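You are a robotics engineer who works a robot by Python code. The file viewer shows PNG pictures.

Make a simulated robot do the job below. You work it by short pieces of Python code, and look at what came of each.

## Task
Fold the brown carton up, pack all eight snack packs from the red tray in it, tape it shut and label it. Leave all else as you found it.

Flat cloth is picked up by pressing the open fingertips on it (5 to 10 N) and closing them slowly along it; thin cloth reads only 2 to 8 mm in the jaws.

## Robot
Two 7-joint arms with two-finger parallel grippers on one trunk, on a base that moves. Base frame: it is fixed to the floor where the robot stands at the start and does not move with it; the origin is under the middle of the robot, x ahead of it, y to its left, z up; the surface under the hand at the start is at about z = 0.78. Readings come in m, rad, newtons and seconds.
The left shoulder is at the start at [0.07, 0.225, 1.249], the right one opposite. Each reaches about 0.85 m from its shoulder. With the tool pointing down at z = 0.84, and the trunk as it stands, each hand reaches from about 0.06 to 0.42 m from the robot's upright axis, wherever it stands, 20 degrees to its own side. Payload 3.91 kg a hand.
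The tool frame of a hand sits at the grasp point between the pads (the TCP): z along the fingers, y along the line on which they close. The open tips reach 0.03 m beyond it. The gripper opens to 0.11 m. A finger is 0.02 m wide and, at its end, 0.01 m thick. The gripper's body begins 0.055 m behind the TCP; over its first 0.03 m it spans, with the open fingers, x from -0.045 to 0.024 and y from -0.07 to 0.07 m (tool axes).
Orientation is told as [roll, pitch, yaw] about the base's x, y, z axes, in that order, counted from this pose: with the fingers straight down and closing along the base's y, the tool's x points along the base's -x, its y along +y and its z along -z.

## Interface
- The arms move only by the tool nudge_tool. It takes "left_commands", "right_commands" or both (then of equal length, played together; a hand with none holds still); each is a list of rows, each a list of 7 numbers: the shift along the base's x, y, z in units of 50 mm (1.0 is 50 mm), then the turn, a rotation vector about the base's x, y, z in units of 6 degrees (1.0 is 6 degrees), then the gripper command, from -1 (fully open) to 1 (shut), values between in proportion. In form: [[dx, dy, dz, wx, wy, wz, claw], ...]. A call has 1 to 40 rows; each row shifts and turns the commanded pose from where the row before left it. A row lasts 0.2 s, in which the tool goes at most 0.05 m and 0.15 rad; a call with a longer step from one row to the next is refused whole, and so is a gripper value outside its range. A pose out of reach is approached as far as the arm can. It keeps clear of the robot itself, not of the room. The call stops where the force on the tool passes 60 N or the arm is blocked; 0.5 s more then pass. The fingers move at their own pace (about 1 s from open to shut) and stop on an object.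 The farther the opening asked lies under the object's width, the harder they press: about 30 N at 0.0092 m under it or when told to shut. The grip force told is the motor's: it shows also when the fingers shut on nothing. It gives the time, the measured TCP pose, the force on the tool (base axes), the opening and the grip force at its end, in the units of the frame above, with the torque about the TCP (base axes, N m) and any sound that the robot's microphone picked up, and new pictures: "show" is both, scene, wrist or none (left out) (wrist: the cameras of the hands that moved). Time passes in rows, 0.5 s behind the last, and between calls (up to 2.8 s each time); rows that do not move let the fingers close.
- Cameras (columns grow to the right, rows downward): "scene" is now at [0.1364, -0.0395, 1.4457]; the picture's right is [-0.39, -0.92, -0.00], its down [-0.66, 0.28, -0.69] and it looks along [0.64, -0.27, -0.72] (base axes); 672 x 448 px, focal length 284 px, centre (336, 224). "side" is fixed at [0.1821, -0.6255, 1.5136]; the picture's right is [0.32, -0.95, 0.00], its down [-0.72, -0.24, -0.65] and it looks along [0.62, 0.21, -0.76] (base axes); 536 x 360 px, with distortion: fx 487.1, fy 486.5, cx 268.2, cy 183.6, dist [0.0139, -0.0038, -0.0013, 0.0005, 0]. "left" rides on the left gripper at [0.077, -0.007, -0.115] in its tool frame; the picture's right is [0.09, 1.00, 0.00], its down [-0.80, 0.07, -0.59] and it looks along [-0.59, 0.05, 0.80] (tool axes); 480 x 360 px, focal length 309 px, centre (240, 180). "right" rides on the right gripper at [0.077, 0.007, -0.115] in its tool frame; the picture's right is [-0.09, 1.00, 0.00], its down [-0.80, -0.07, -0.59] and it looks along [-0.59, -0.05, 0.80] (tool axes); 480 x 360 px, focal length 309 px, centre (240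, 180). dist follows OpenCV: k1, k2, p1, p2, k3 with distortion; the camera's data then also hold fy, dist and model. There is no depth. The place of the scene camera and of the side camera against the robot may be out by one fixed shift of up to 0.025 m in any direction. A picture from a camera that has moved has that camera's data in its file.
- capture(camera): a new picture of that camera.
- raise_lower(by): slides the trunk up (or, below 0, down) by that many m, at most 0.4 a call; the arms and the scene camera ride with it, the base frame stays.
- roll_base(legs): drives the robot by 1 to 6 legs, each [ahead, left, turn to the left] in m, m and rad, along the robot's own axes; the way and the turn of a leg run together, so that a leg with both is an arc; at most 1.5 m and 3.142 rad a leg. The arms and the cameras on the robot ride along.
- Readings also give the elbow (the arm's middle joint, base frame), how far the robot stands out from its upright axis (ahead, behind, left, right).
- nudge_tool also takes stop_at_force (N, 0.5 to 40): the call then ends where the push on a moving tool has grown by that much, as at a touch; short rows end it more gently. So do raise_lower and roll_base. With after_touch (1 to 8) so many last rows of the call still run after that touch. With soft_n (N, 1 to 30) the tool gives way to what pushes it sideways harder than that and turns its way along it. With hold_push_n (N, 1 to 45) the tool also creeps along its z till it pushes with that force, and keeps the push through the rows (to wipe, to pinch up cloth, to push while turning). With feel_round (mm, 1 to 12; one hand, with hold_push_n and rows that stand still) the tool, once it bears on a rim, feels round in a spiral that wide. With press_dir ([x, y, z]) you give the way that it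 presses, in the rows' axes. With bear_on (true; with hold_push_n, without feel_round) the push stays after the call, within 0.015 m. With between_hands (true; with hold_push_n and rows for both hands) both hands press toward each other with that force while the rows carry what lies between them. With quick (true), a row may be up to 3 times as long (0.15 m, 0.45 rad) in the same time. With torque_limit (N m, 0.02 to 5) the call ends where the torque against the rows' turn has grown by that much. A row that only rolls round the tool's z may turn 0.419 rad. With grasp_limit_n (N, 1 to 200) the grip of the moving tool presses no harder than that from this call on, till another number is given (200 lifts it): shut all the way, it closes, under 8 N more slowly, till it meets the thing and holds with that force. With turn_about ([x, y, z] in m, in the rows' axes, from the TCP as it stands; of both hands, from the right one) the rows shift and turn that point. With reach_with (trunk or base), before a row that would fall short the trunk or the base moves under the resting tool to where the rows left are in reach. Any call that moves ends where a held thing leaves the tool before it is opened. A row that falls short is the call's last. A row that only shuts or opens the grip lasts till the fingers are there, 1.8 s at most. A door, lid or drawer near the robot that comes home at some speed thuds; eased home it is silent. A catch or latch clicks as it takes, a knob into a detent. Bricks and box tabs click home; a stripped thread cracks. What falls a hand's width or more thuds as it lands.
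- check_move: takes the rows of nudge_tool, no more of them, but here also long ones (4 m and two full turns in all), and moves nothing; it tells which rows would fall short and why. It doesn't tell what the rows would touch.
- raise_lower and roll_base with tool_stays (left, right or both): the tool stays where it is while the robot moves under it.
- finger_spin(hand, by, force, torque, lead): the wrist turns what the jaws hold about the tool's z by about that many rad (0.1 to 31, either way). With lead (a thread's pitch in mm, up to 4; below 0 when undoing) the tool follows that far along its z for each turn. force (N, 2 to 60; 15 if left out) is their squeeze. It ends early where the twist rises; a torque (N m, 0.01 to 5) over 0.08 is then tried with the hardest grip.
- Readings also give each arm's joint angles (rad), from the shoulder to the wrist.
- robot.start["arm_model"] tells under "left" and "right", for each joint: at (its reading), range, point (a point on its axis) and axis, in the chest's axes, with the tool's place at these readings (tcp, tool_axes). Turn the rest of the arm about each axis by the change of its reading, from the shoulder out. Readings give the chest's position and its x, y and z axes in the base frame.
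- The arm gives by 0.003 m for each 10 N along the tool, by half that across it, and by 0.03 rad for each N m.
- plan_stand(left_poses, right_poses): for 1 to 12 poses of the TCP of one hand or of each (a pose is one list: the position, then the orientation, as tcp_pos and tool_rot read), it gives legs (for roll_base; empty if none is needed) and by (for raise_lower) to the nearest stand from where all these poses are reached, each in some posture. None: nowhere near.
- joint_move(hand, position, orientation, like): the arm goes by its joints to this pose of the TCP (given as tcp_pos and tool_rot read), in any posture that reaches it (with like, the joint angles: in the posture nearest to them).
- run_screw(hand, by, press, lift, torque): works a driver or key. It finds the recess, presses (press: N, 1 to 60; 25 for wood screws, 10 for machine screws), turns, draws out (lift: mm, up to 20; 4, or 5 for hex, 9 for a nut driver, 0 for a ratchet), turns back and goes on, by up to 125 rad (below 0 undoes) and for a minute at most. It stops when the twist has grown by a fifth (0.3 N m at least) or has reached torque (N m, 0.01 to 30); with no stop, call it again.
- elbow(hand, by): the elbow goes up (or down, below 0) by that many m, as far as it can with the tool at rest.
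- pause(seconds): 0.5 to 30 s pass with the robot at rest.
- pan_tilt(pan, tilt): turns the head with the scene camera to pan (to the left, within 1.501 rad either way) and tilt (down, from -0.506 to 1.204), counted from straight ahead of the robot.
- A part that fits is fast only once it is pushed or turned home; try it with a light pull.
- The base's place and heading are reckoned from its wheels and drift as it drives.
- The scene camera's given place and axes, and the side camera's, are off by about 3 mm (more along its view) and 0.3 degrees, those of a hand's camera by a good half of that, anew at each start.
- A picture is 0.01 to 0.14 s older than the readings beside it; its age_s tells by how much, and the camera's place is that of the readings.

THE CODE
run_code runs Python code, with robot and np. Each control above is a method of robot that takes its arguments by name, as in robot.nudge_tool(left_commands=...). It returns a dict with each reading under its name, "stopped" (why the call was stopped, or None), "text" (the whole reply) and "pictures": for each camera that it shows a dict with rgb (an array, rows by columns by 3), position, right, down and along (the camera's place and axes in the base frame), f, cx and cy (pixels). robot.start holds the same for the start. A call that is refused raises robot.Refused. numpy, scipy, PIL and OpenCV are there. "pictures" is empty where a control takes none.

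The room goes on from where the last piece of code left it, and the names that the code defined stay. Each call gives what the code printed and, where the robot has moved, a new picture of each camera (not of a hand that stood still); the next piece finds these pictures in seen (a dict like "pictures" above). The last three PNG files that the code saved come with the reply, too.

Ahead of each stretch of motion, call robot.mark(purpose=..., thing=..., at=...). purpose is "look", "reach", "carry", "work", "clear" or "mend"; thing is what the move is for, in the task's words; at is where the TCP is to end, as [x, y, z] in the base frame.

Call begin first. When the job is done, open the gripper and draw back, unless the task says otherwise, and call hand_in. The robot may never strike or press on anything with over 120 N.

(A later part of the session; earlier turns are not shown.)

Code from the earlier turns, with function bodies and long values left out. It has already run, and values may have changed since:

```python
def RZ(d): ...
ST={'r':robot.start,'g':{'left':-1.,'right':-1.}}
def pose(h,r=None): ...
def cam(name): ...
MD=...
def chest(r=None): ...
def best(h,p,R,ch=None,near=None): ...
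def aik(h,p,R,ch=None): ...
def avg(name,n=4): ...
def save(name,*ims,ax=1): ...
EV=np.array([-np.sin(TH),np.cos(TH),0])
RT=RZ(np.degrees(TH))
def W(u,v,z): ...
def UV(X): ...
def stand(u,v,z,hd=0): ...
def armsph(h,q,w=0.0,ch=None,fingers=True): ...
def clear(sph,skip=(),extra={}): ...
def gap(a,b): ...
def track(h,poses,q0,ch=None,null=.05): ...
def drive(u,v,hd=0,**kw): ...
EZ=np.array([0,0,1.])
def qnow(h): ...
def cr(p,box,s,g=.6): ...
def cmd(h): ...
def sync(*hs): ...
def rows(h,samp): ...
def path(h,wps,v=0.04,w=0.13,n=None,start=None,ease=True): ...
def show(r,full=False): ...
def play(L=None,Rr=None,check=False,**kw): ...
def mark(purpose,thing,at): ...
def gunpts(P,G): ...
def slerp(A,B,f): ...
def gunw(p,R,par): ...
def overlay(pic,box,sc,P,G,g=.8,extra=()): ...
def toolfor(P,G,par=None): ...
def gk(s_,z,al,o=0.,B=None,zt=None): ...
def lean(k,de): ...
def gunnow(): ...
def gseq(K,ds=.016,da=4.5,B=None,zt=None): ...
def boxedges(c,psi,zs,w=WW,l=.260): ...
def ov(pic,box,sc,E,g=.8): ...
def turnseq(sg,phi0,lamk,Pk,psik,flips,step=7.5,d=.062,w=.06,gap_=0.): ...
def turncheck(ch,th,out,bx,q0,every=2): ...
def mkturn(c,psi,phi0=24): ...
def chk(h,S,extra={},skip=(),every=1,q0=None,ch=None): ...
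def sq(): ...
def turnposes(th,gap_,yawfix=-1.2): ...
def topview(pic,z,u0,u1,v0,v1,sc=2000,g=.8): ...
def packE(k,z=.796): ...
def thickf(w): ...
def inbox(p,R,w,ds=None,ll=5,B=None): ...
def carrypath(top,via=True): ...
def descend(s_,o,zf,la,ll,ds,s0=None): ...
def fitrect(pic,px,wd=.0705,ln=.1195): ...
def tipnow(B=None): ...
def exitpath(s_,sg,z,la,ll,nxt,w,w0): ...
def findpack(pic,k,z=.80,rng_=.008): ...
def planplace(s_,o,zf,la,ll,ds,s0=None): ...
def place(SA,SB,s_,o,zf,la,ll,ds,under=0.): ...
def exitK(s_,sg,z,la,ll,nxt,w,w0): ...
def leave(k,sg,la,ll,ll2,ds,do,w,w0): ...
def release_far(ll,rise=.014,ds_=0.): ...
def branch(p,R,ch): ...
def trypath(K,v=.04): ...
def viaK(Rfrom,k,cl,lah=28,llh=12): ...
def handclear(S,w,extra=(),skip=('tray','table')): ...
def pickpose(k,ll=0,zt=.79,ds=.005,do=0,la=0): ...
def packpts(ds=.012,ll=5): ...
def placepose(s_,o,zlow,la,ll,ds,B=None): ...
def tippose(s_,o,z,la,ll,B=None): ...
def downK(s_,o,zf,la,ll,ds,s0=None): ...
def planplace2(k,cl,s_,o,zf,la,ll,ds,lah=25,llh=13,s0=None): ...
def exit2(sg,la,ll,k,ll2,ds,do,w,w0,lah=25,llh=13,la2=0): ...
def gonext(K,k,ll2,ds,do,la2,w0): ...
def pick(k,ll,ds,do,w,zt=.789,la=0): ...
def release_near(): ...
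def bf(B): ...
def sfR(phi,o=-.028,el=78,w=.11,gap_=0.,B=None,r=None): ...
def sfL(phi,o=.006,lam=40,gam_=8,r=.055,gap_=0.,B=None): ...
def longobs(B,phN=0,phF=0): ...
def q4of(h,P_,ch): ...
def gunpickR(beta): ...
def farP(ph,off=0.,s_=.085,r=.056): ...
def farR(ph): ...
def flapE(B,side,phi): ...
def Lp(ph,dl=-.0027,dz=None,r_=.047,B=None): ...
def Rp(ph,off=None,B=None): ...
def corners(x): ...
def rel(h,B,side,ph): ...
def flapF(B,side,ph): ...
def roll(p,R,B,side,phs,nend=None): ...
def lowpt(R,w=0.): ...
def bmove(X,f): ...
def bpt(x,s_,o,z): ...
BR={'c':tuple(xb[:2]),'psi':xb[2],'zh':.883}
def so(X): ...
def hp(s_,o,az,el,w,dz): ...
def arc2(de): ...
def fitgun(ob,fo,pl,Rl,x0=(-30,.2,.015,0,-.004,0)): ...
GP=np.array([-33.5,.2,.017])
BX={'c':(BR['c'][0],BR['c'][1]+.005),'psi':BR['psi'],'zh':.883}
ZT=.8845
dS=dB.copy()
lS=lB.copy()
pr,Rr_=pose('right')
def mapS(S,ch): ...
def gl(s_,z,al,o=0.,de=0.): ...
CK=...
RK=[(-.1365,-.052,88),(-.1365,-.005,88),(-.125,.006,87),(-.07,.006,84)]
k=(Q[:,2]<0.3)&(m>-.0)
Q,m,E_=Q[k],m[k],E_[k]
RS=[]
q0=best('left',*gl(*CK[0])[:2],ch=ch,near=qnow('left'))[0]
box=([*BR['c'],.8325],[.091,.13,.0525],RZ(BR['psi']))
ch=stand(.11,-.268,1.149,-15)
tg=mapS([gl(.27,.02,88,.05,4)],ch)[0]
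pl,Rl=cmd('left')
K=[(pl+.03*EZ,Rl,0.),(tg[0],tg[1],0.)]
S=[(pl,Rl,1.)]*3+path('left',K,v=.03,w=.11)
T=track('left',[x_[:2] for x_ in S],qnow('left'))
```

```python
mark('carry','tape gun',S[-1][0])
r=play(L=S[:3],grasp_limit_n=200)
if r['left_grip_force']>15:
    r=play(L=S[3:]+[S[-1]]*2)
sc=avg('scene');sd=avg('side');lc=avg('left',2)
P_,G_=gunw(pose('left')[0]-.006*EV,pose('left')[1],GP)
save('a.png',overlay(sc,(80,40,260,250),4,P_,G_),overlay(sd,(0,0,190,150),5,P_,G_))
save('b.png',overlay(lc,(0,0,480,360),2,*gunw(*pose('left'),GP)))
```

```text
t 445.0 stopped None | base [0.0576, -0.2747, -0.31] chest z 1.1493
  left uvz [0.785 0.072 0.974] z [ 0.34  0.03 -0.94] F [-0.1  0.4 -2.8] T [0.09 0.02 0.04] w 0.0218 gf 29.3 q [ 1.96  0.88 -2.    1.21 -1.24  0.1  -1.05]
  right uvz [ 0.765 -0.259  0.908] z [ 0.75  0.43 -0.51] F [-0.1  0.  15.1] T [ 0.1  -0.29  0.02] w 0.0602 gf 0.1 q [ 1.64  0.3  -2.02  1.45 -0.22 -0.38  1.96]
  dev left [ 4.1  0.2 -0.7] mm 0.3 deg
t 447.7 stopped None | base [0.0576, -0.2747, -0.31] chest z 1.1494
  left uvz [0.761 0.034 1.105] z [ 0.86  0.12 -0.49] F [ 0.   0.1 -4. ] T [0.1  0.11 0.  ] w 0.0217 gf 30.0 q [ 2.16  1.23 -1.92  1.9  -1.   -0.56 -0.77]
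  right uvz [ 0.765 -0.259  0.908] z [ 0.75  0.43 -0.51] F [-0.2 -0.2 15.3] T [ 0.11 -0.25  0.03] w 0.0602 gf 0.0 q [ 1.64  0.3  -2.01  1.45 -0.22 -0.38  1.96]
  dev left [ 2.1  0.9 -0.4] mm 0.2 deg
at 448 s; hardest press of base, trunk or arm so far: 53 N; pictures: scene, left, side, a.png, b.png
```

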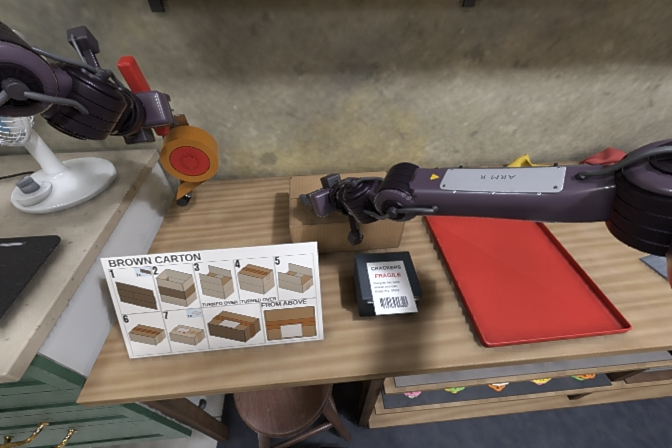

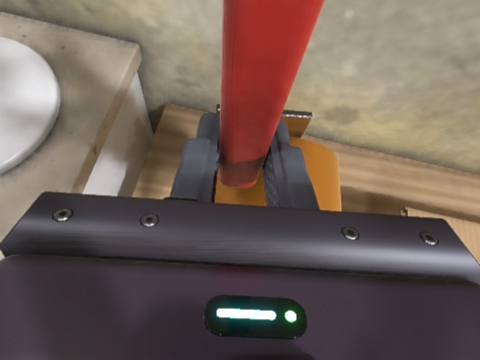

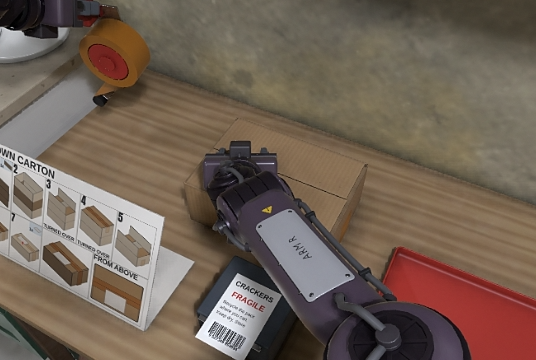

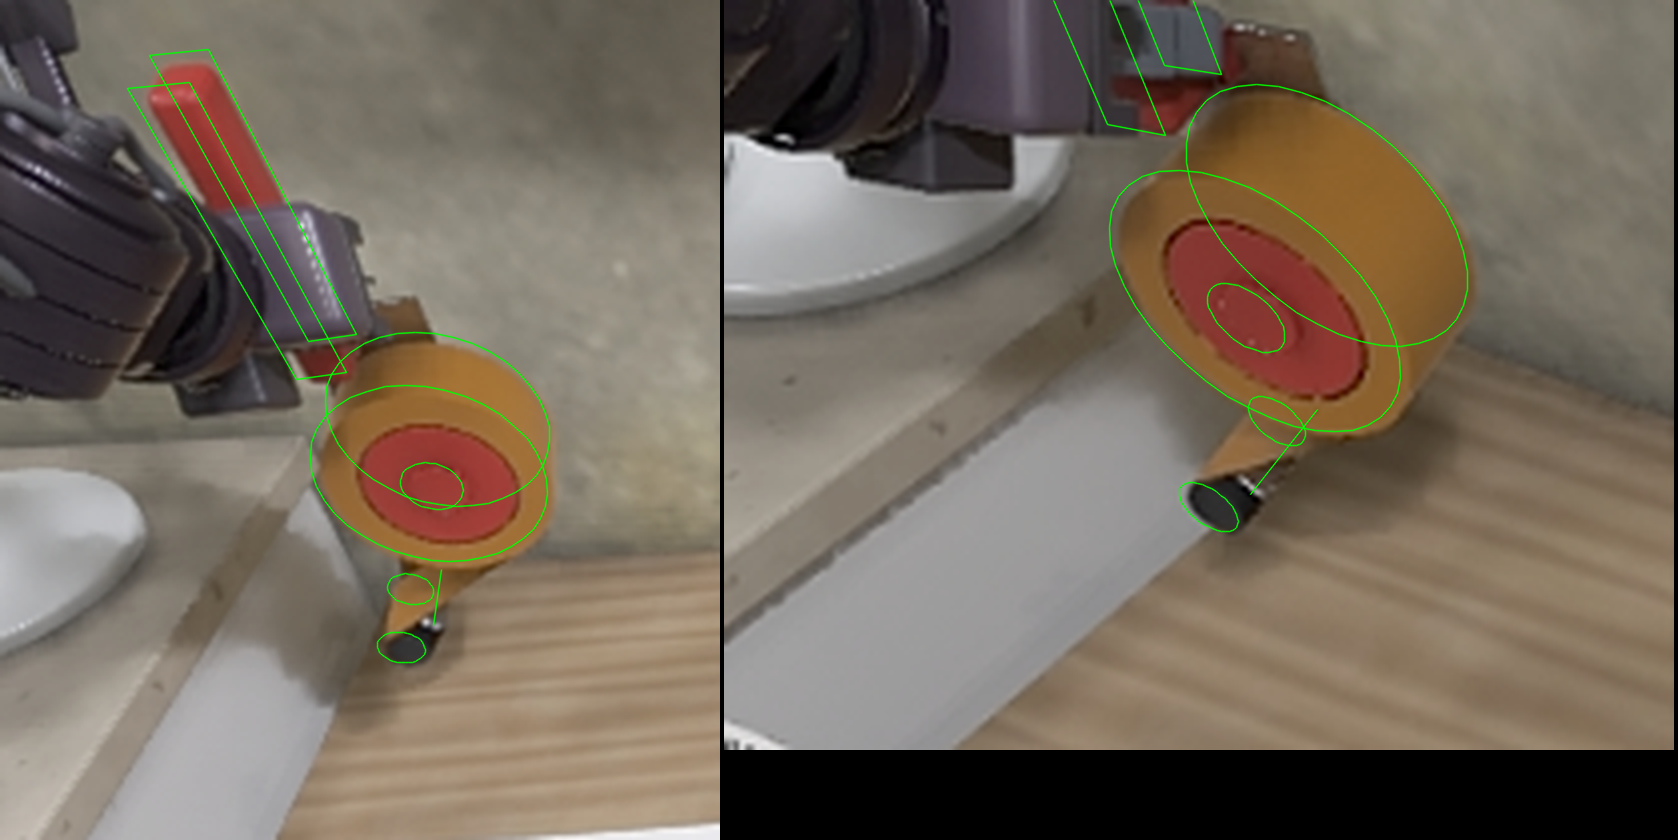

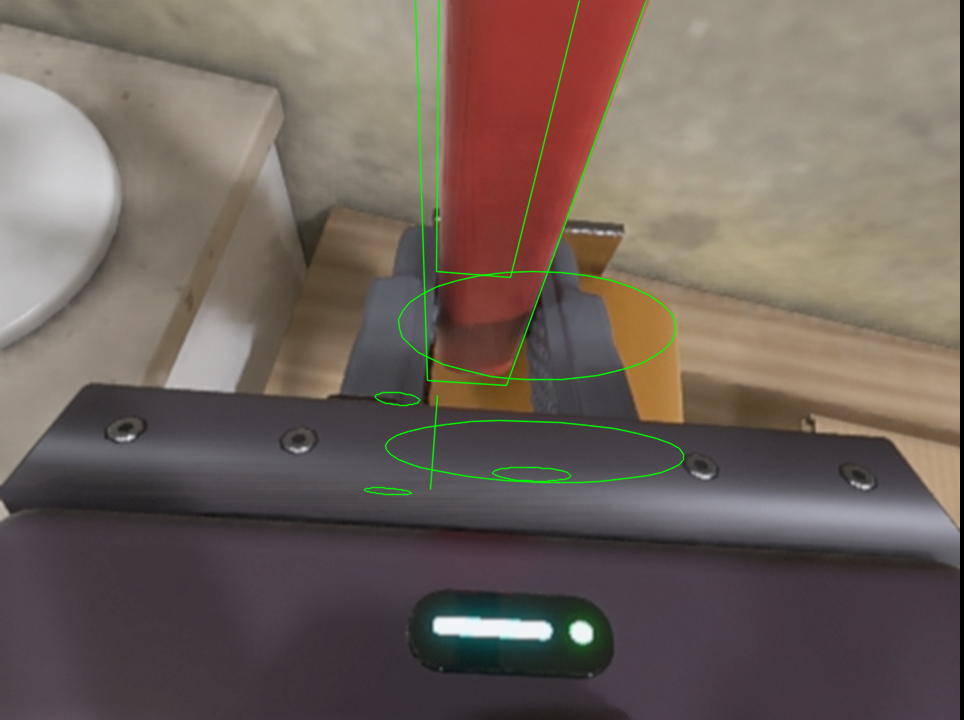

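```python
prc=cmd('right')
mark('carry','tape gun',gl(.27,.02,88,.05,4)[0])
r=drive(.109,-.267,-15,tool_stays='right');sync()
p,R=pose('right');print(so(p+lowpt(R,.06)),(p-pr)@RT*1e3)
print('elbows',UV(r['left_elbow']),UV(r['right_elbow']))
sc=avg('scene');sd=avg('side')
E=[flapE(BR,-1,90),flapE(BR,1,90)]+boxedges(BR['c'],BR['psi'],[.78,.883])
save('a.png',ov(sc,(210,130,420,300),4,E),ov(sd,(150,90,400,280),3.4,E))
```

```text
leg [ 0.004 -0.007] -0.13505895925855382
t 449.5 stopped None | base [0.0606, -0.2854, -0.438] chest z 1.1467
  left uvz [ 0.796 -0.065  1.104] z [ 0.87  0.01 -0.49] F [-0.   0.2 -3.8] T [0.13 0.07 0.01] w 0.0217 gf 29.7 q [ 2.22  1.22 -1.98  1.9  -0.99 -0.55 -0.76]
  right uvz [ 0.766 -0.261  0.908] z [ 0.75  0.43 -0.51] F [-1.   0.7 15.7] T [ 0.12 -0.31  0.  ] w 0.0601 gf 0.1 q [ 1.61  0.09 -1.98  1.3  -0.24 -0.31  1.94]
stand [ 0.112 -0.27   0.   ] -14.595551426730058
[ 0.07   0.004 -0.001] [ 1.33  -1.686  0.1  ]
elbows [0.404 0.174 1.208] [ 0.406 -0.589  1.145]
at 450 s; hardest press of base, trunk or arm so far: 53 N; pictures: scene, left, side, a.png
```

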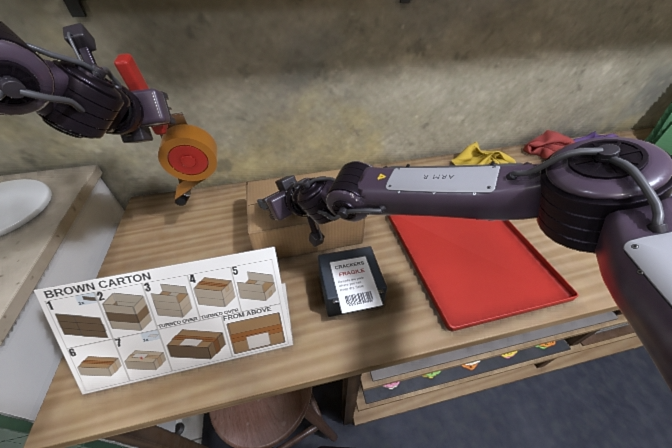

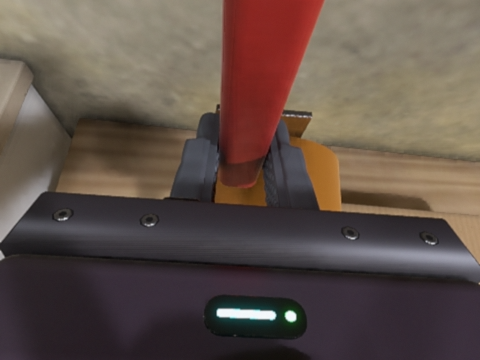

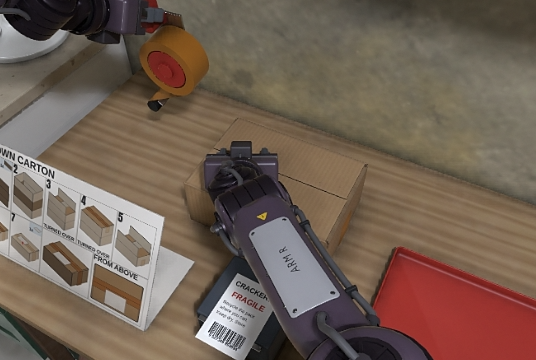

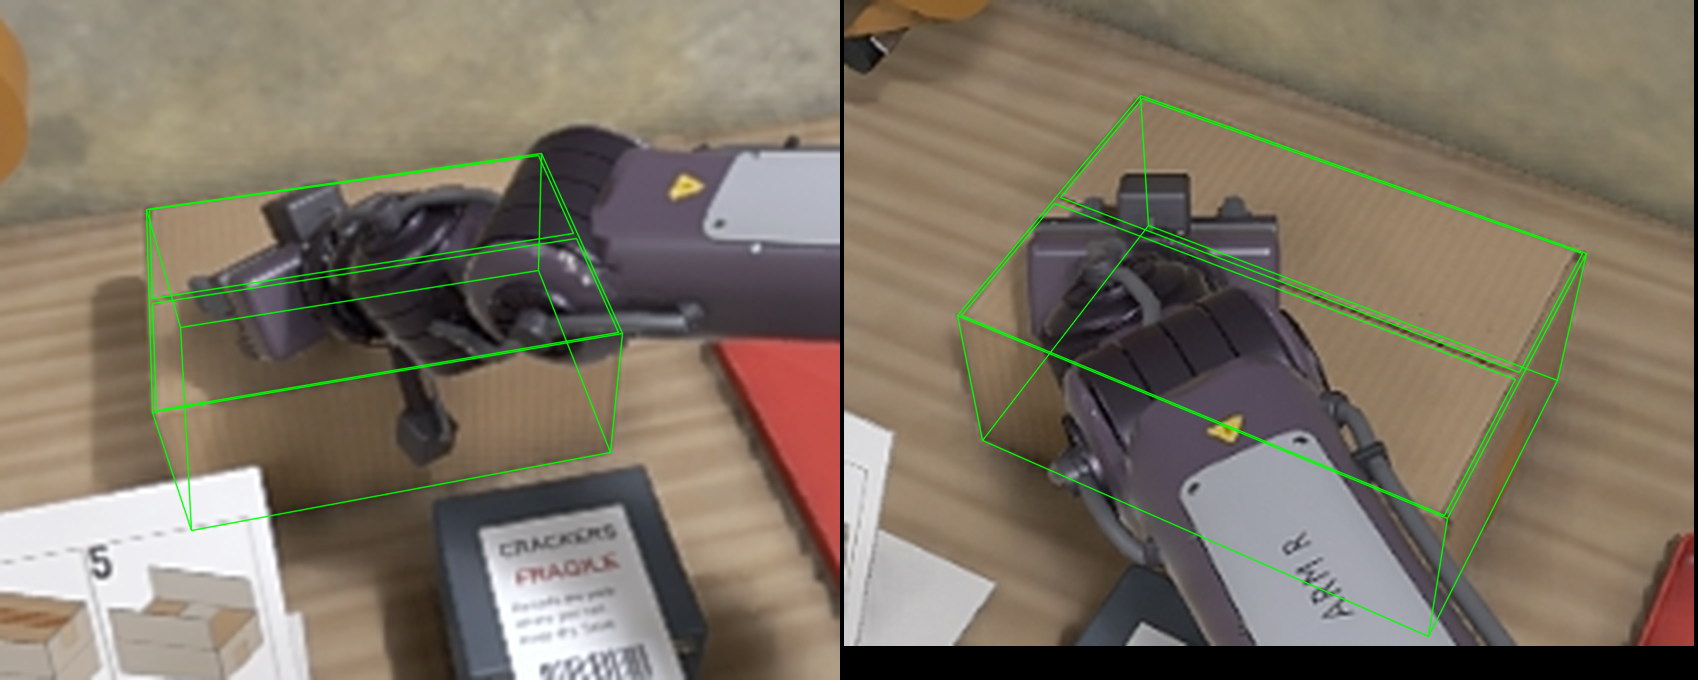

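```python
ST['c']['right']=prc
spR=armsph('right',qnow('right'),.06)
CK=[(.16,.035,88,.078,8),(0,.035,88,.085,8),(-.115,.033,88,.06,8),(-.160,.018,88,.025,4),(-.163,-.02,88,.004,0),(-.156,-.050,88,0,0)]
S=path('left',[(*gl(*k)[:2],0.) for k in CK],v=.035,w=.11)
T=track('left',[x_[:2] for x_ in S],qnow('left'))
for x_,(q,e) in zip(S,T):
    P_,G_=gunw(x_[0],x_[1],GP);gp=gunpts(P_,G_);sp=armsph('left',q,.022)
    print(UV(x_[0]),UV(P_),q.round(2),round(e,3),clear(sp,('gun','gun2','handle')),clear(gp,('gun','gun2','handle'),{'box':box}),round(gap(sp,spR),3),round(gap(gp,spR),3))
d=np.linalg.norm(sp[:,None,:3]-spR[None,:,:3],axis=2)-sp[:,None,3]-spR[None,:,3];i,j=np.unravel_index(d.argmin(),d.shape);print(i,UV(sp[i,:3]),sp[i,3],j,UV(spR[j,:3]),spR[j,3])
play(L=S,check=True);
```

```text
[ 0.798 -0.082  1.106] [ 0.831 -0.056  0.907] [ 2.21  1.17 -1.97  1.91 -1.02 -0.57 -0.7 ] 0.0 (0.121, 'shelf') (0.083, 'box') 0.136 0.098
[ 0.803 -0.116  1.11 ] [ 0.839 -0.089  0.911] [ 2.19  1.06 -1.97  1.88 -1.03 -0.6  -0.61] 0.0 (0.119, 'shelf') (0.068, 'box') 0.125 0.081
[ 0.808 -0.149  1.113] [ 0.848 -0.123  0.916] [ 2.17  0.95 -1.96  1.84 -1.05 -0.63 -0.53] 0.0 (0.117, 'shelf') (0.053, 'box') 0.12 0.075
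[ 0.812 -0.183  1.116] [ 0.856 -0.156  0.919] [ 2.15  0.84 -1.94  1.79 -1.08 -0.65 -0.46] 0.0 (0.116, 'shelf') (0.033, 'box') 0.115 0.071
[ 0.815 -0.217  1.116] [ 0.859 -0.191  0.919] [ 2.12  0.72 -1.92  1.73 -1.12 -0.65 -0.39] 0.0 (0.115, 'shelf') (0.02, 'box') 0.101 0.061
[ 0.817 -0.252  1.116] [ 0.861 -0.225  0.919] [ 2.1   0.61 -1.91  1.65 -1.15 -0.65 -0.33] 0.0 (0.115, 'shelf') (0.02, 'box') 0.092 0.046
[ 0.82  -0.286  1.116] [ 0.864 -0.259  0.919] [ 2.07  0.49 -1.89  1.56 -1.17 -0.64 -0.3 ] 0.0 (0.115, 'shelf') (0.02, 'box') 0.091 0.033
[ 0.822 -0.32   1.116] [ 0.866 -0.293  0.919] [ 2.05  0.38 -1.88  1.46 -1.19 -0.64 -0.28] 0.0 (0.115, 'shelf') (0.02, 'box') 0.078 0.032
[ 0.821 -0.354  1.116] [ 0.865 -0.327  0.919] [ 2.03  0.27 -1.86  1.36 -1.21 -0.63 -0.26] 0.0 (0.115, 'shelf') (0.019, 'box') 0.068 0.05
[ 0.815 -0.388  1.115] [ 0.859 -0.361  0.919] [ 2.01  0.16 -1.85  1.26 -1.23 -0.62 -0.24] 0.0 (0.116, 'shelf') (0.019, 'box') 0.062 0.063
[ 0.808 -0.421  1.115] [ 0.852 -0.395  0.918] [ 1.99  0.05 -1.84  1.15 -1.25 -0.61 -0.24] 0.0 (0.118, 'shelf') (0.018, 'box') 0.063 0.081
[ 0.802 -0.455  1.114] [ 0.846 -0.428  0.918] [ 1.97 -0.07 -1.84  1.02 -1.25 -0.6  -0.25] 0.0 (0.119, 'shelf') (0.018, 'box') 0.062 0.1
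[ 0.789 -0.486  1.106] [ 0.824 -0.459  0.908] [ 1.95 -0.18 -1.82  0.88 -1.27 -0.56 -0.27] 0.0 (0.125, 'shelf') (0.01, 'box') 0.06 0.112
[ 0.779 -0.503  1.085] [ 0.803 -0.477  0.885] [ 1.91 -0.25 -1.81  0.79 -1.28 -0.53 -0.28] 0.0 (0.141, 'shelf') (0.013, 'box') 0.052 0.122
[ 0.773 -0.501  1.052] [ 0.79  -0.475  0.851] [ 1.87 -0.23 -1.81  0.83 -1.27 -0.53 -0.25] 0.0 (0.171, 'shelf') (0.012, 'box') 0.033 0.125
[ 0.771 -0.498  1.036] [ 0.787 -0.472  0.834] [ 1.84 -0.21 -1.83  0.88 -1.27 -0.56 -0.22] 0.0 (0.185, 'disp') (0.008, 'box') 0.02 0.119
16 [ 0.612 -0.499  1.14 ] 0.054 11 [ 0.521 -0.463  1.083] 0.039375
every row is in reach
at 450 s; hardest press of base, trunk or arm so far: 53 N; pictures: scene, side
```

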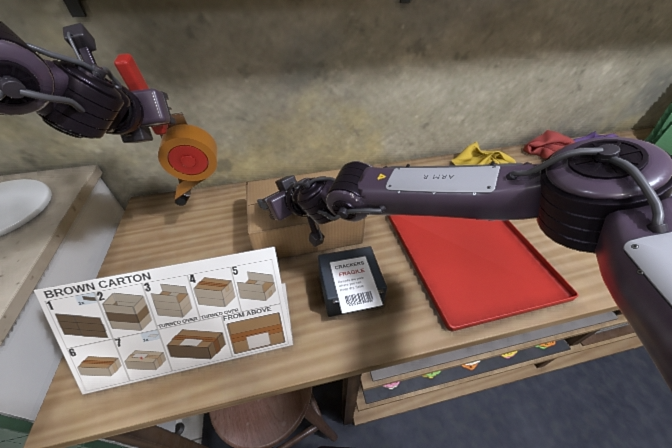

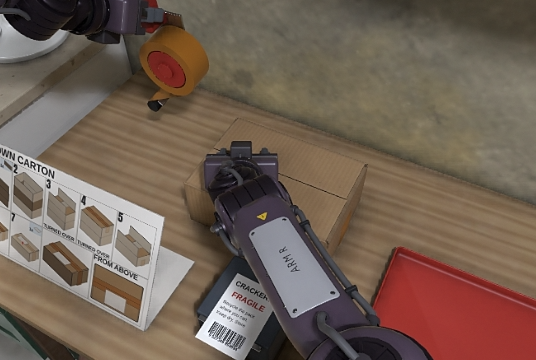

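```python
mark('work','long flaps of the carton',pose('right')[0])
r=show(robot.elbow(hand='right',by=-.14))
p,R=pose('right');print(so(p+lowpt(R,.06)),(p-prc[0])@RT*1e3,'elbow',UV(r['right_elbow']))
spR=armsph('right',qnow('right'),.06)
print([round(gap(armsph('left',q,.022),spR),3) for q,e in T],clear(spR))
```

```text
t 451.0 stopped None | base [0.0603, -0.2854, -0.438] chest z 1.1462
  left uvz [ 0.798 -0.065  1.103] z [ 0.87  0.01 -0.49] F [ 0.1  0.1 -3.3] T [0.07 0.13 0.01] w 0.0217 gf 29.5 q [ 2.22  1.22 -1.98  1.9  -0.99 -0.55 -0.76]
  right uvz [ 0.767 -0.26   0.911] z [ 0.75  0.43 -0.5 ] F [0.4 0.7 5.5] T [ 0.07 -0.07  0.02] w 0.0601 gf 0.1 q [ 1.06  0.13 -1.21  1.29 -0.45 -0.52  1.19]
[0.071 0.005 0.002] [ 3.32   1.064 12.622] elbow [ 0.368 -0.591  1.003]
[0.134, 0.123, 0.118, 0.113, 0.1, 0.09, 0.089, 0.089, 0.086, 0.081, 0.08, 0.083, 0.076, 0.066, 0.042, 0.029] (0.019, 'disp')
at 451 s; hardest press of base, trunk or arm so far: 53 N; pictures: scene, right, side
```

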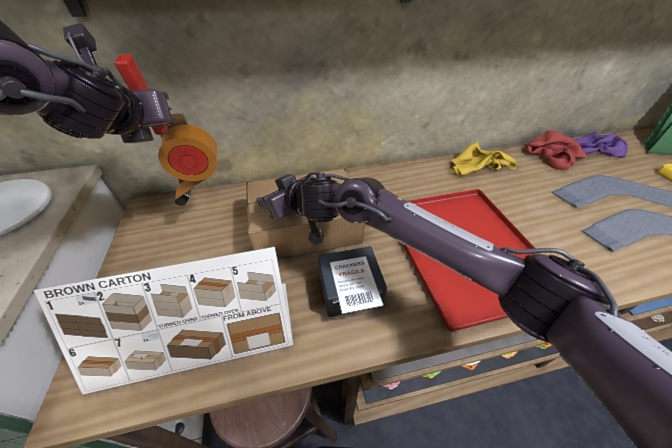

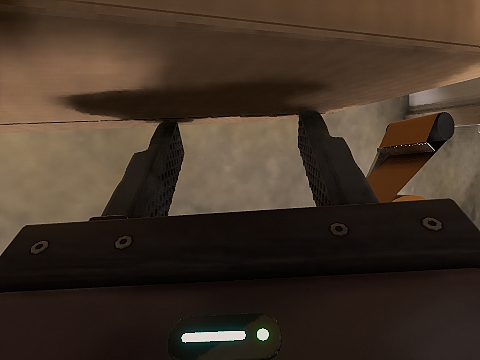

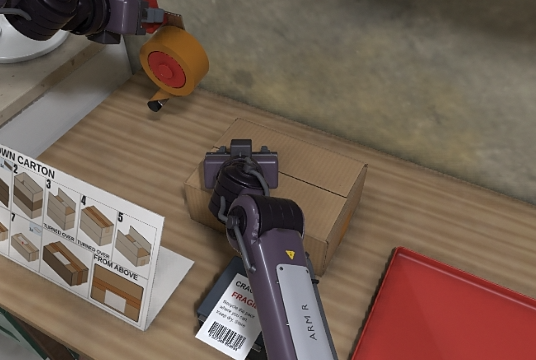

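```python
p,R=pose('right');ST['c']['right']=(p-.003*EZ,R)
tr=(prc[0],prc[1],ST['g']['right'])
SR=[(0.5*(cmd('right')[0]+tr[0]),slerp(R,tr[1],.5),tr[2]),tr]
sync('left')
S=path('left',[(*gl(*k)[:2],0.) for k in CK],v=.035,w=.11)
mark('carry','tape gun',S[-1][0])
r=play(S+[S[-1]]*2,SR)
gunnow()
print('elbows',UV(r['left_elbow']),UV(r['right_elbow']),'gap',gap(armsph('left',qnow('left'),.022),armsph('right',qnow('right'),.06)))
sc=avg('scene');sd=avg('side');lc=avg('left',2)
P_,G_=gunw(pose('left')[0]-.006*EV,pose('left')[1],GP)
E=[flapE(BR,-1,90),flapE(BR,1,90)]+boxedges(BR['c'],BR['psi'],[.78,.883])
save('a.png',overlay(sc,(230,90,450,300),4,P_,G_,extra=E),overlay(sd,(200,60,450,290),3.6,P_,G_,extra=E))
```

```text
t 455.4 stopped None | base [0.0604, -0.2854, -0.438] chest z 1.1465
  left uvz [ 0.771 -0.495  1.038] z [ 0.84  0.01 -0.55] F [-0.1  0.1 -4.4] T [0.13 0.07 0.02] w 0.0217 gf 29.7 q [ 1.84 -0.19 -1.82  0.89 -1.26 -0.56 -0.23]
  right uvz [ 0.764 -0.261  0.908] z [ 0.75  0.42 -0.51] F [-0.3  0.1 16. ] T [ 0.13 -0.3  -0.02] w 0.0601 gf 0.1 q [ 1.06  0.12 -1.21  1.28 -0.47 -0.53  1.19]
  dev left [0.1 2.6 3. ] mm 0.1 deg
  dev right [-0.2 -0.2  9.6] mm 1.1 deg
roller s,o,z -0.1535 0.0005 -0.0470 alpha 88.0 contact force s,o,z [ 0.1 -0.1 -0. ]
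elbows [ 0.489 -0.213  1.216] [ 0.372 -0.59   1.002] gap 0.029769877173901907
at 455 s; hardest press of base, trunk or arm so far: 53 N; pictures: scene, right, left, side, a.png
```

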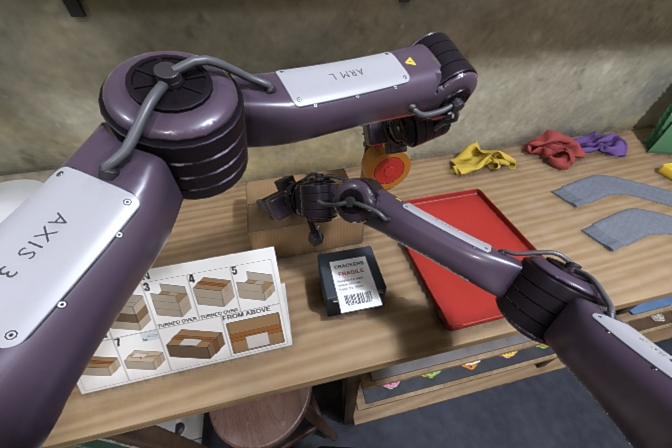

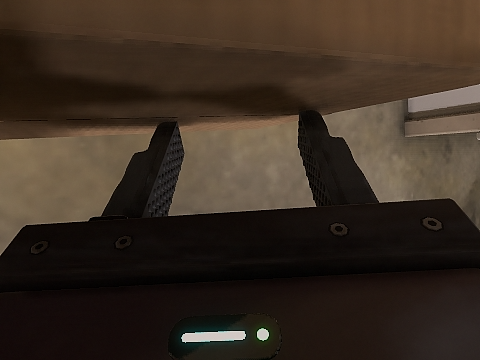

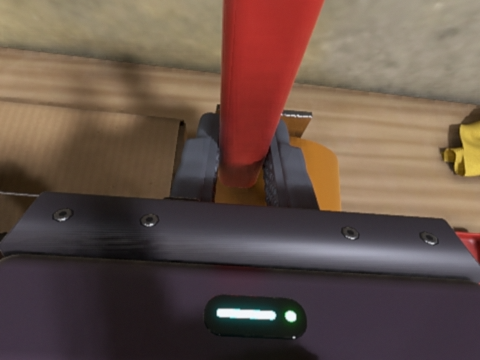

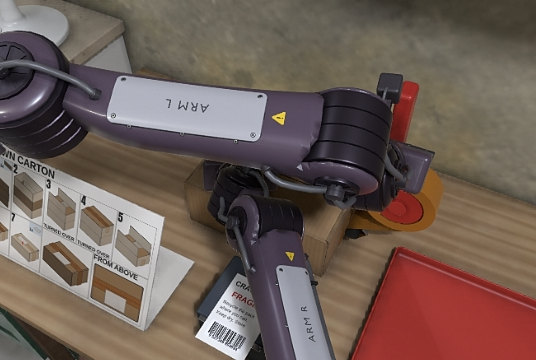

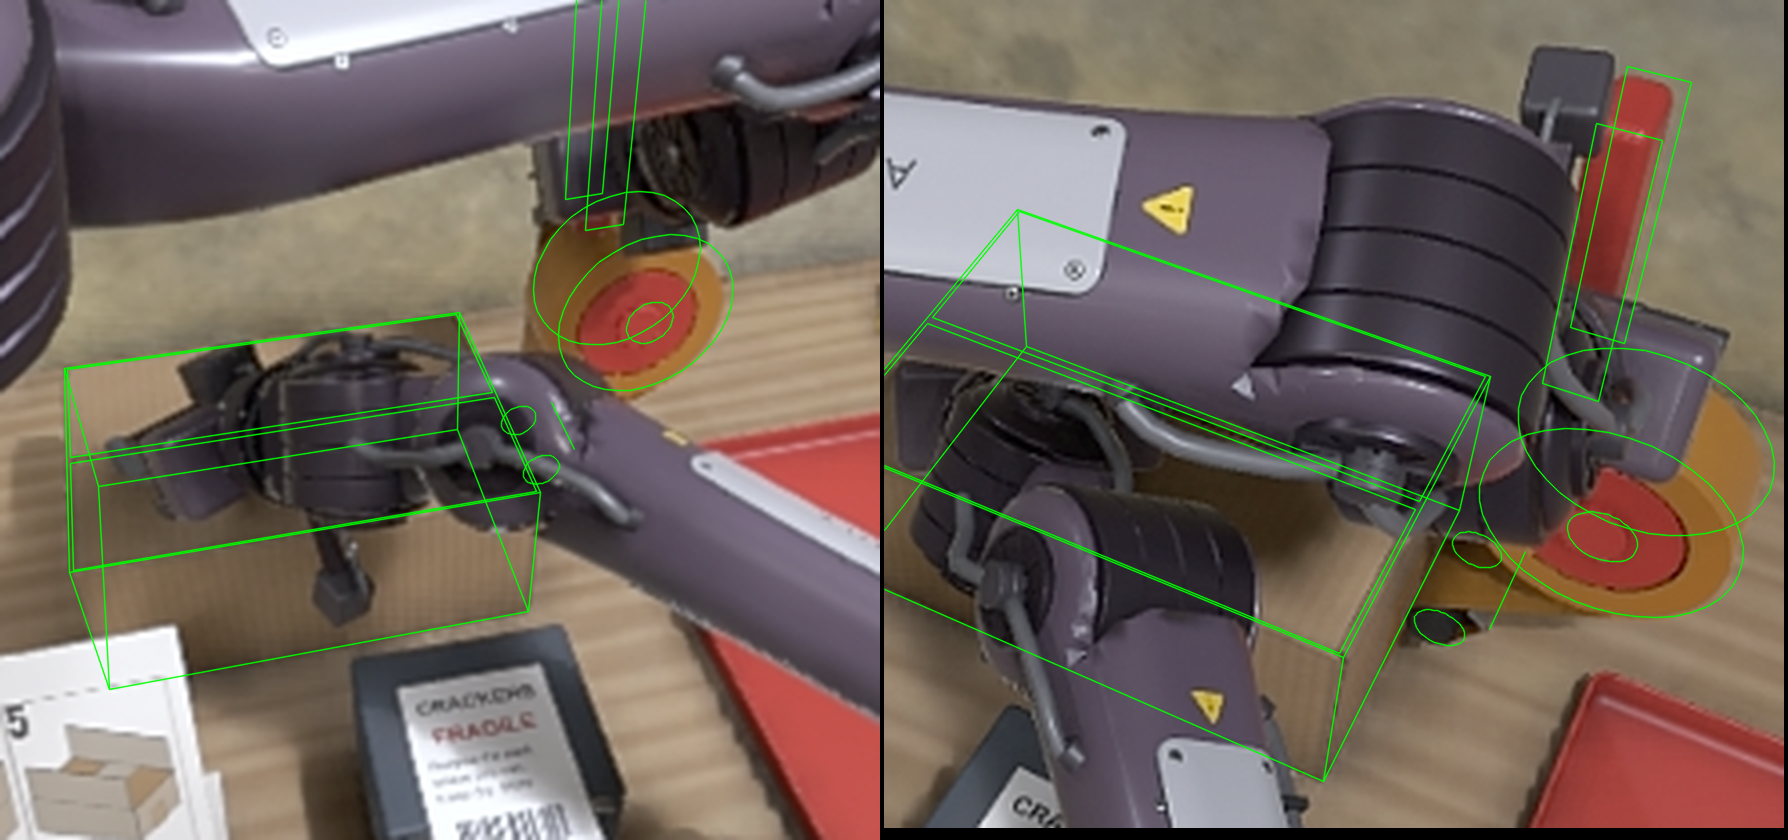

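```python
kc=(-.156,-.050,88,0)
S=gseq([kc,(-.146,-.053,88,0),(-.141,-.053,88,0)],ds=.006)
mark('work','tape on the carton',S[-1][0])
r=play(L=S+[S[-1]]*3);gunnow();kc=(-.141,-.053,88,0)
sd=avg('side',2)
save('a.png',cr(sd,(290,170,450,290),6,.7))
```

```text
t 456.7 stopped None | base [0.0604, -0.2855, -0.438] chest z 1.1465
  left uvz [ 0.77  -0.483  1.034] z [ 0.83 -0.01 -0.55] F [ 0.  -3.7 -4.1] T [-0.66  0.03  0.  ] w 0.0217 gf 30.0 q [ 1.84 -0.12 -1.81  1.   -1.26 -0.59 -0.18]
  right uvz [ 0.764 -0.261  0.908] z [ 0.75  0.43 -0.51] F [-0.2  0.1 16.1] T [ 0.1  -0.31  0.03] w 0.0601 gf 0.1 q [ 1.06  0.12 -1.21  1.28 -0.47 -0.53  1.19]
   heard : rip
  dev left [-0.5 -0.3  1.3] mm 1.6 deg
roller s,o,z -0.1467 -0.0003 -0.0523 alpha 86.5 contact force s,o,z [-3.7 -0.1  0.3]
at 457 s; hardest press of base, trunk or arm so far: 53 N; pictures: scene, left, side, a.png
```

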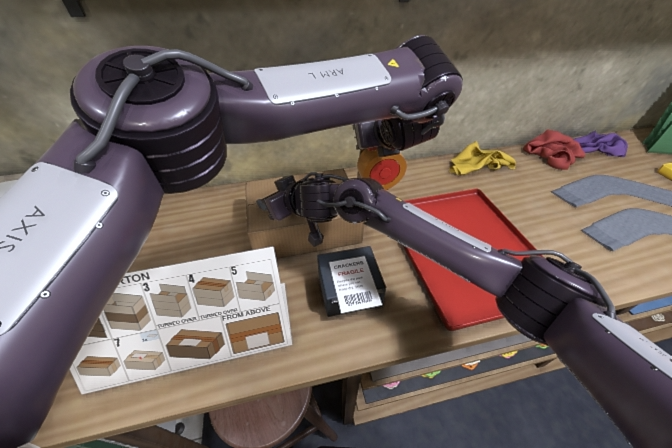

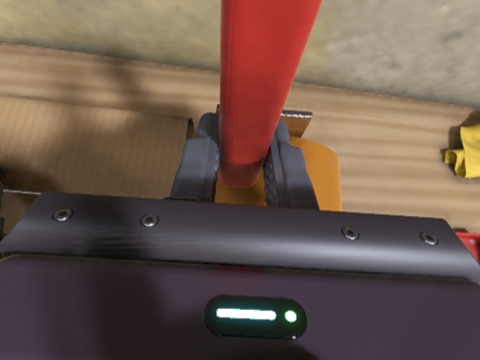

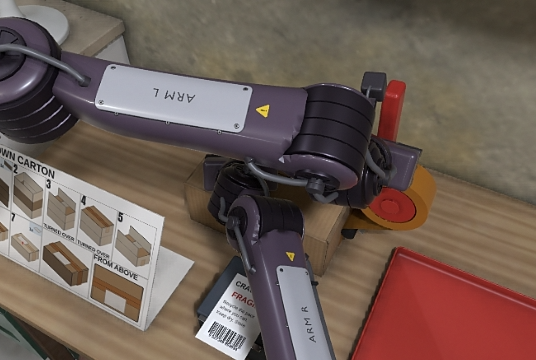

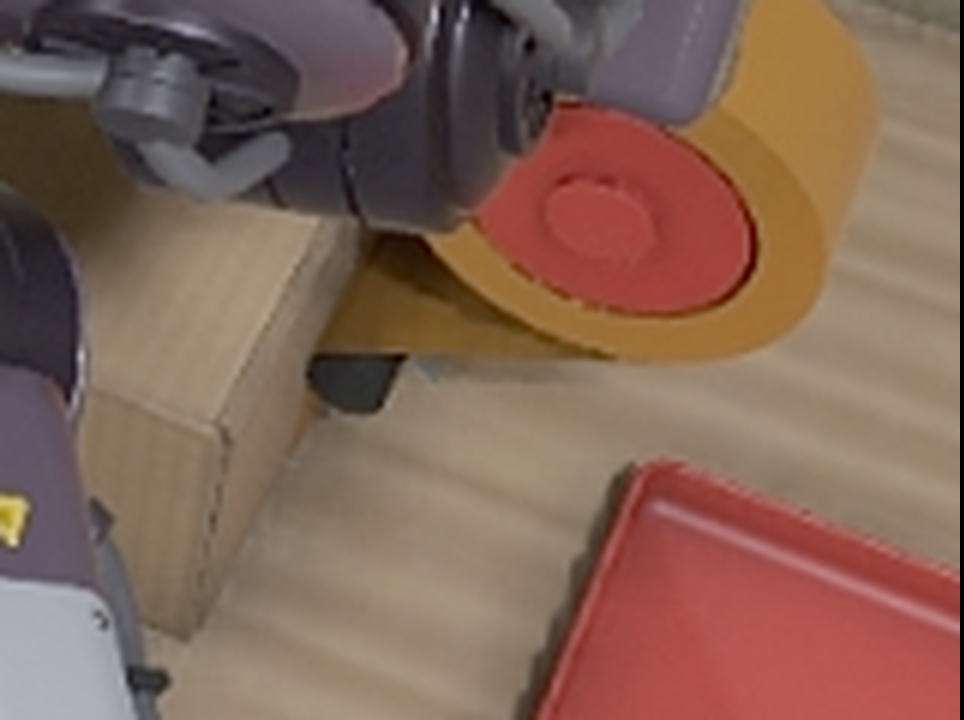

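```python
BX['c']=(BX['c'][0],BX['c'][1]-.0047)
kc=(-.1363,-.053,88,0)
print((toolfor(*gk(*kc))[0]-cmd('left')[0])@RT*1e3)
K=[kc,(-.1356,-.046,88,0),(-.1356,-.008,88,0),(-.1345,0.,88,0),(-.131,.0045,87.5,0),(-.124,.006,87,0),(-.110,.0055,86,0)]
S=gseq(K,ds=.011)
mark('work','tape on the carton',S[-1][0])
r=play(L=S+[S[-1]]*3);gunnow();kc=K[-1]
sd=avg('side',2)
save('a.png',cr(sd,(270,140,450,290),5,.7),cr(cam('left'),(0,0,480,360),1.5,.7))
```

```text
[-0.136 -0.002  0.   ]
t 459.4 stopped None | base [0.0604, -0.2854, -0.438] chest z 1.1455
  left uvz [ 0.769 -0.452  1.096] z [ 0.84 -0.04 -0.53] F [ 1.6 -6.4  1.6] T [-1.25 -0.27 -0.12] w 0.0234 gf 30.7 q [ 1.94  0.03 -1.73  1.16 -1.32 -0.58 -0.15]
  right uvz [ 0.764 -0.261  0.908] z [ 0.75  0.43 -0.51] F [ 0.6  0.3 16. ] T [ 0.1  -0.31 -0.03] w 0.0601 gf 0.1 q [ 1.06  0.12 -1.21  1.28 -0.47 -0.53  1.19]
   heard : snap, rip
  dev left [-0.3 -2.5  4.4] mm 3.0 deg
roller s,o,z -0.1225 0.0028 0.0095 alpha 83.2 contact force s,o,z [-6.5  1.4  6. ]
at 459 s; hardest press of base, trunk or arm so far: 53 N; pictures: scene, left, side, a.png
```

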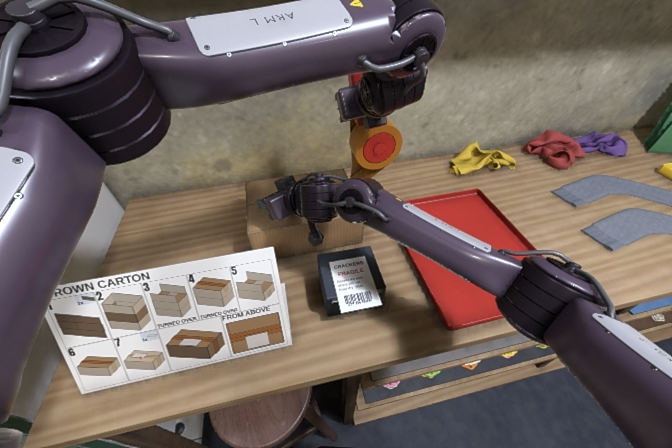

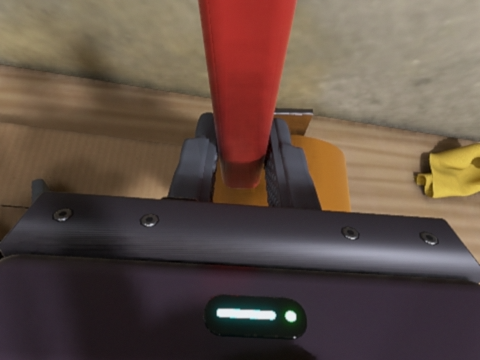

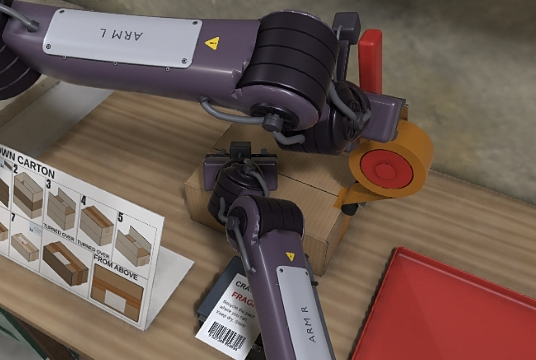

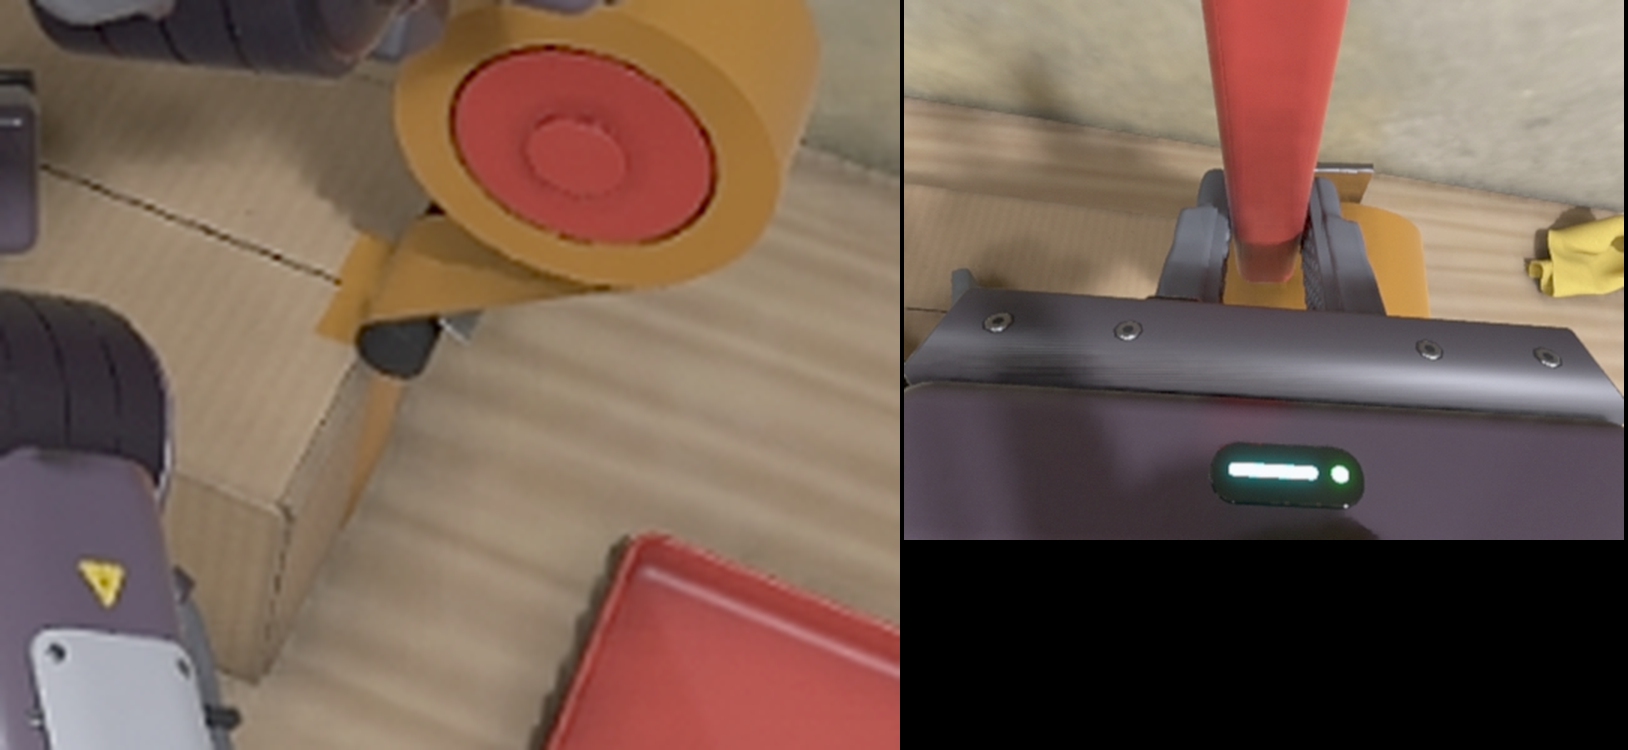

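```python
print(r['text'])
sd=avg('side',6);sc=avg('scene',6)
def tapeE(s0,z0,s1,z1): 
    f=lambda s_,z,o:W(*BR['c'],ZT+z)+s_*dS+o*lS
    return np.array([f(s0,z0,-.024),f(s1,z1,-.024),f(s1,z1,.024),f(s0,z0,.024),f(s0,z0,-.024)])
E=[tapeE(-.13,-.05,-.13,0),tapeE(-.13,0,-.11,0)]
save('a.png',cr(sd,(315,170,385,260),10,.7),ov(sd,(315,170,385,260),10,E,.7))
save('b.png',cr(sc,(330,110,420,200),8,.7))
```

```text
clock: 459.4
left_tcp_pos: [0.6739, -0.5844, 1.0962]
left_tool_rot: [0.218, 0.991, -3.119]
left_force: [-0.5, -7.4, 2.4]
left_mean force: [0.43, -6.63, 1.56]
left_wrist_torque: [-1.28, -0.04, -0.12]
left_grip_width: 0.0234
left_grip_force: 30.7
left_joint angles: [1.939, 0.028, -1.726, 1.161, -1.323, -0.578, -0.15]
left_elbow: [0.4691, -0.2379, 1.247]
right_tcp_pos: [0.7032, -0.3962, 0.908]
right_tool_rot: [0.003, -1.033, 0.333]
right_force: [-0.1, 0.3, 15.8]
right_mean force: [0.63, 0.17, 15.96]
right_wrist_torque: [0.04, -0.32, -0.03]
right_grip_width: 0.0601
right_grip_force: 0.1
right_joint angles: [1.063, 0.124, -1.21, 1.283, -0.466, -0.534, 1.192]
right_elbow: [0.2587, -0.6475, 1.0019]
left joints allow a turn about the tool's z of: [3.142, -3.316]
trunk travel left (down, up): [-0.639, 0.301]
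robot x, y, heading: [0.0604, -0.2854, -0.438]
stands out: [0.72, 0.265, 0.279, 0.322]
chest position: [0.0563, -0.286, 1.1455]
chest axes: [[0.9047, -0.426, 0.001], [0.426, 0.9047, 0.0037], [-0.0025, -0.0029, 1.0]]
head pan, tilt: [0.051, 0.799]
heard: snap, rip
hardest press of base, trunk or arm so far: 53 N
stops so far: 2
at 459 s; hardest press of base, trunk or arm so far: 53 N; pictures: a.png, b.png
```

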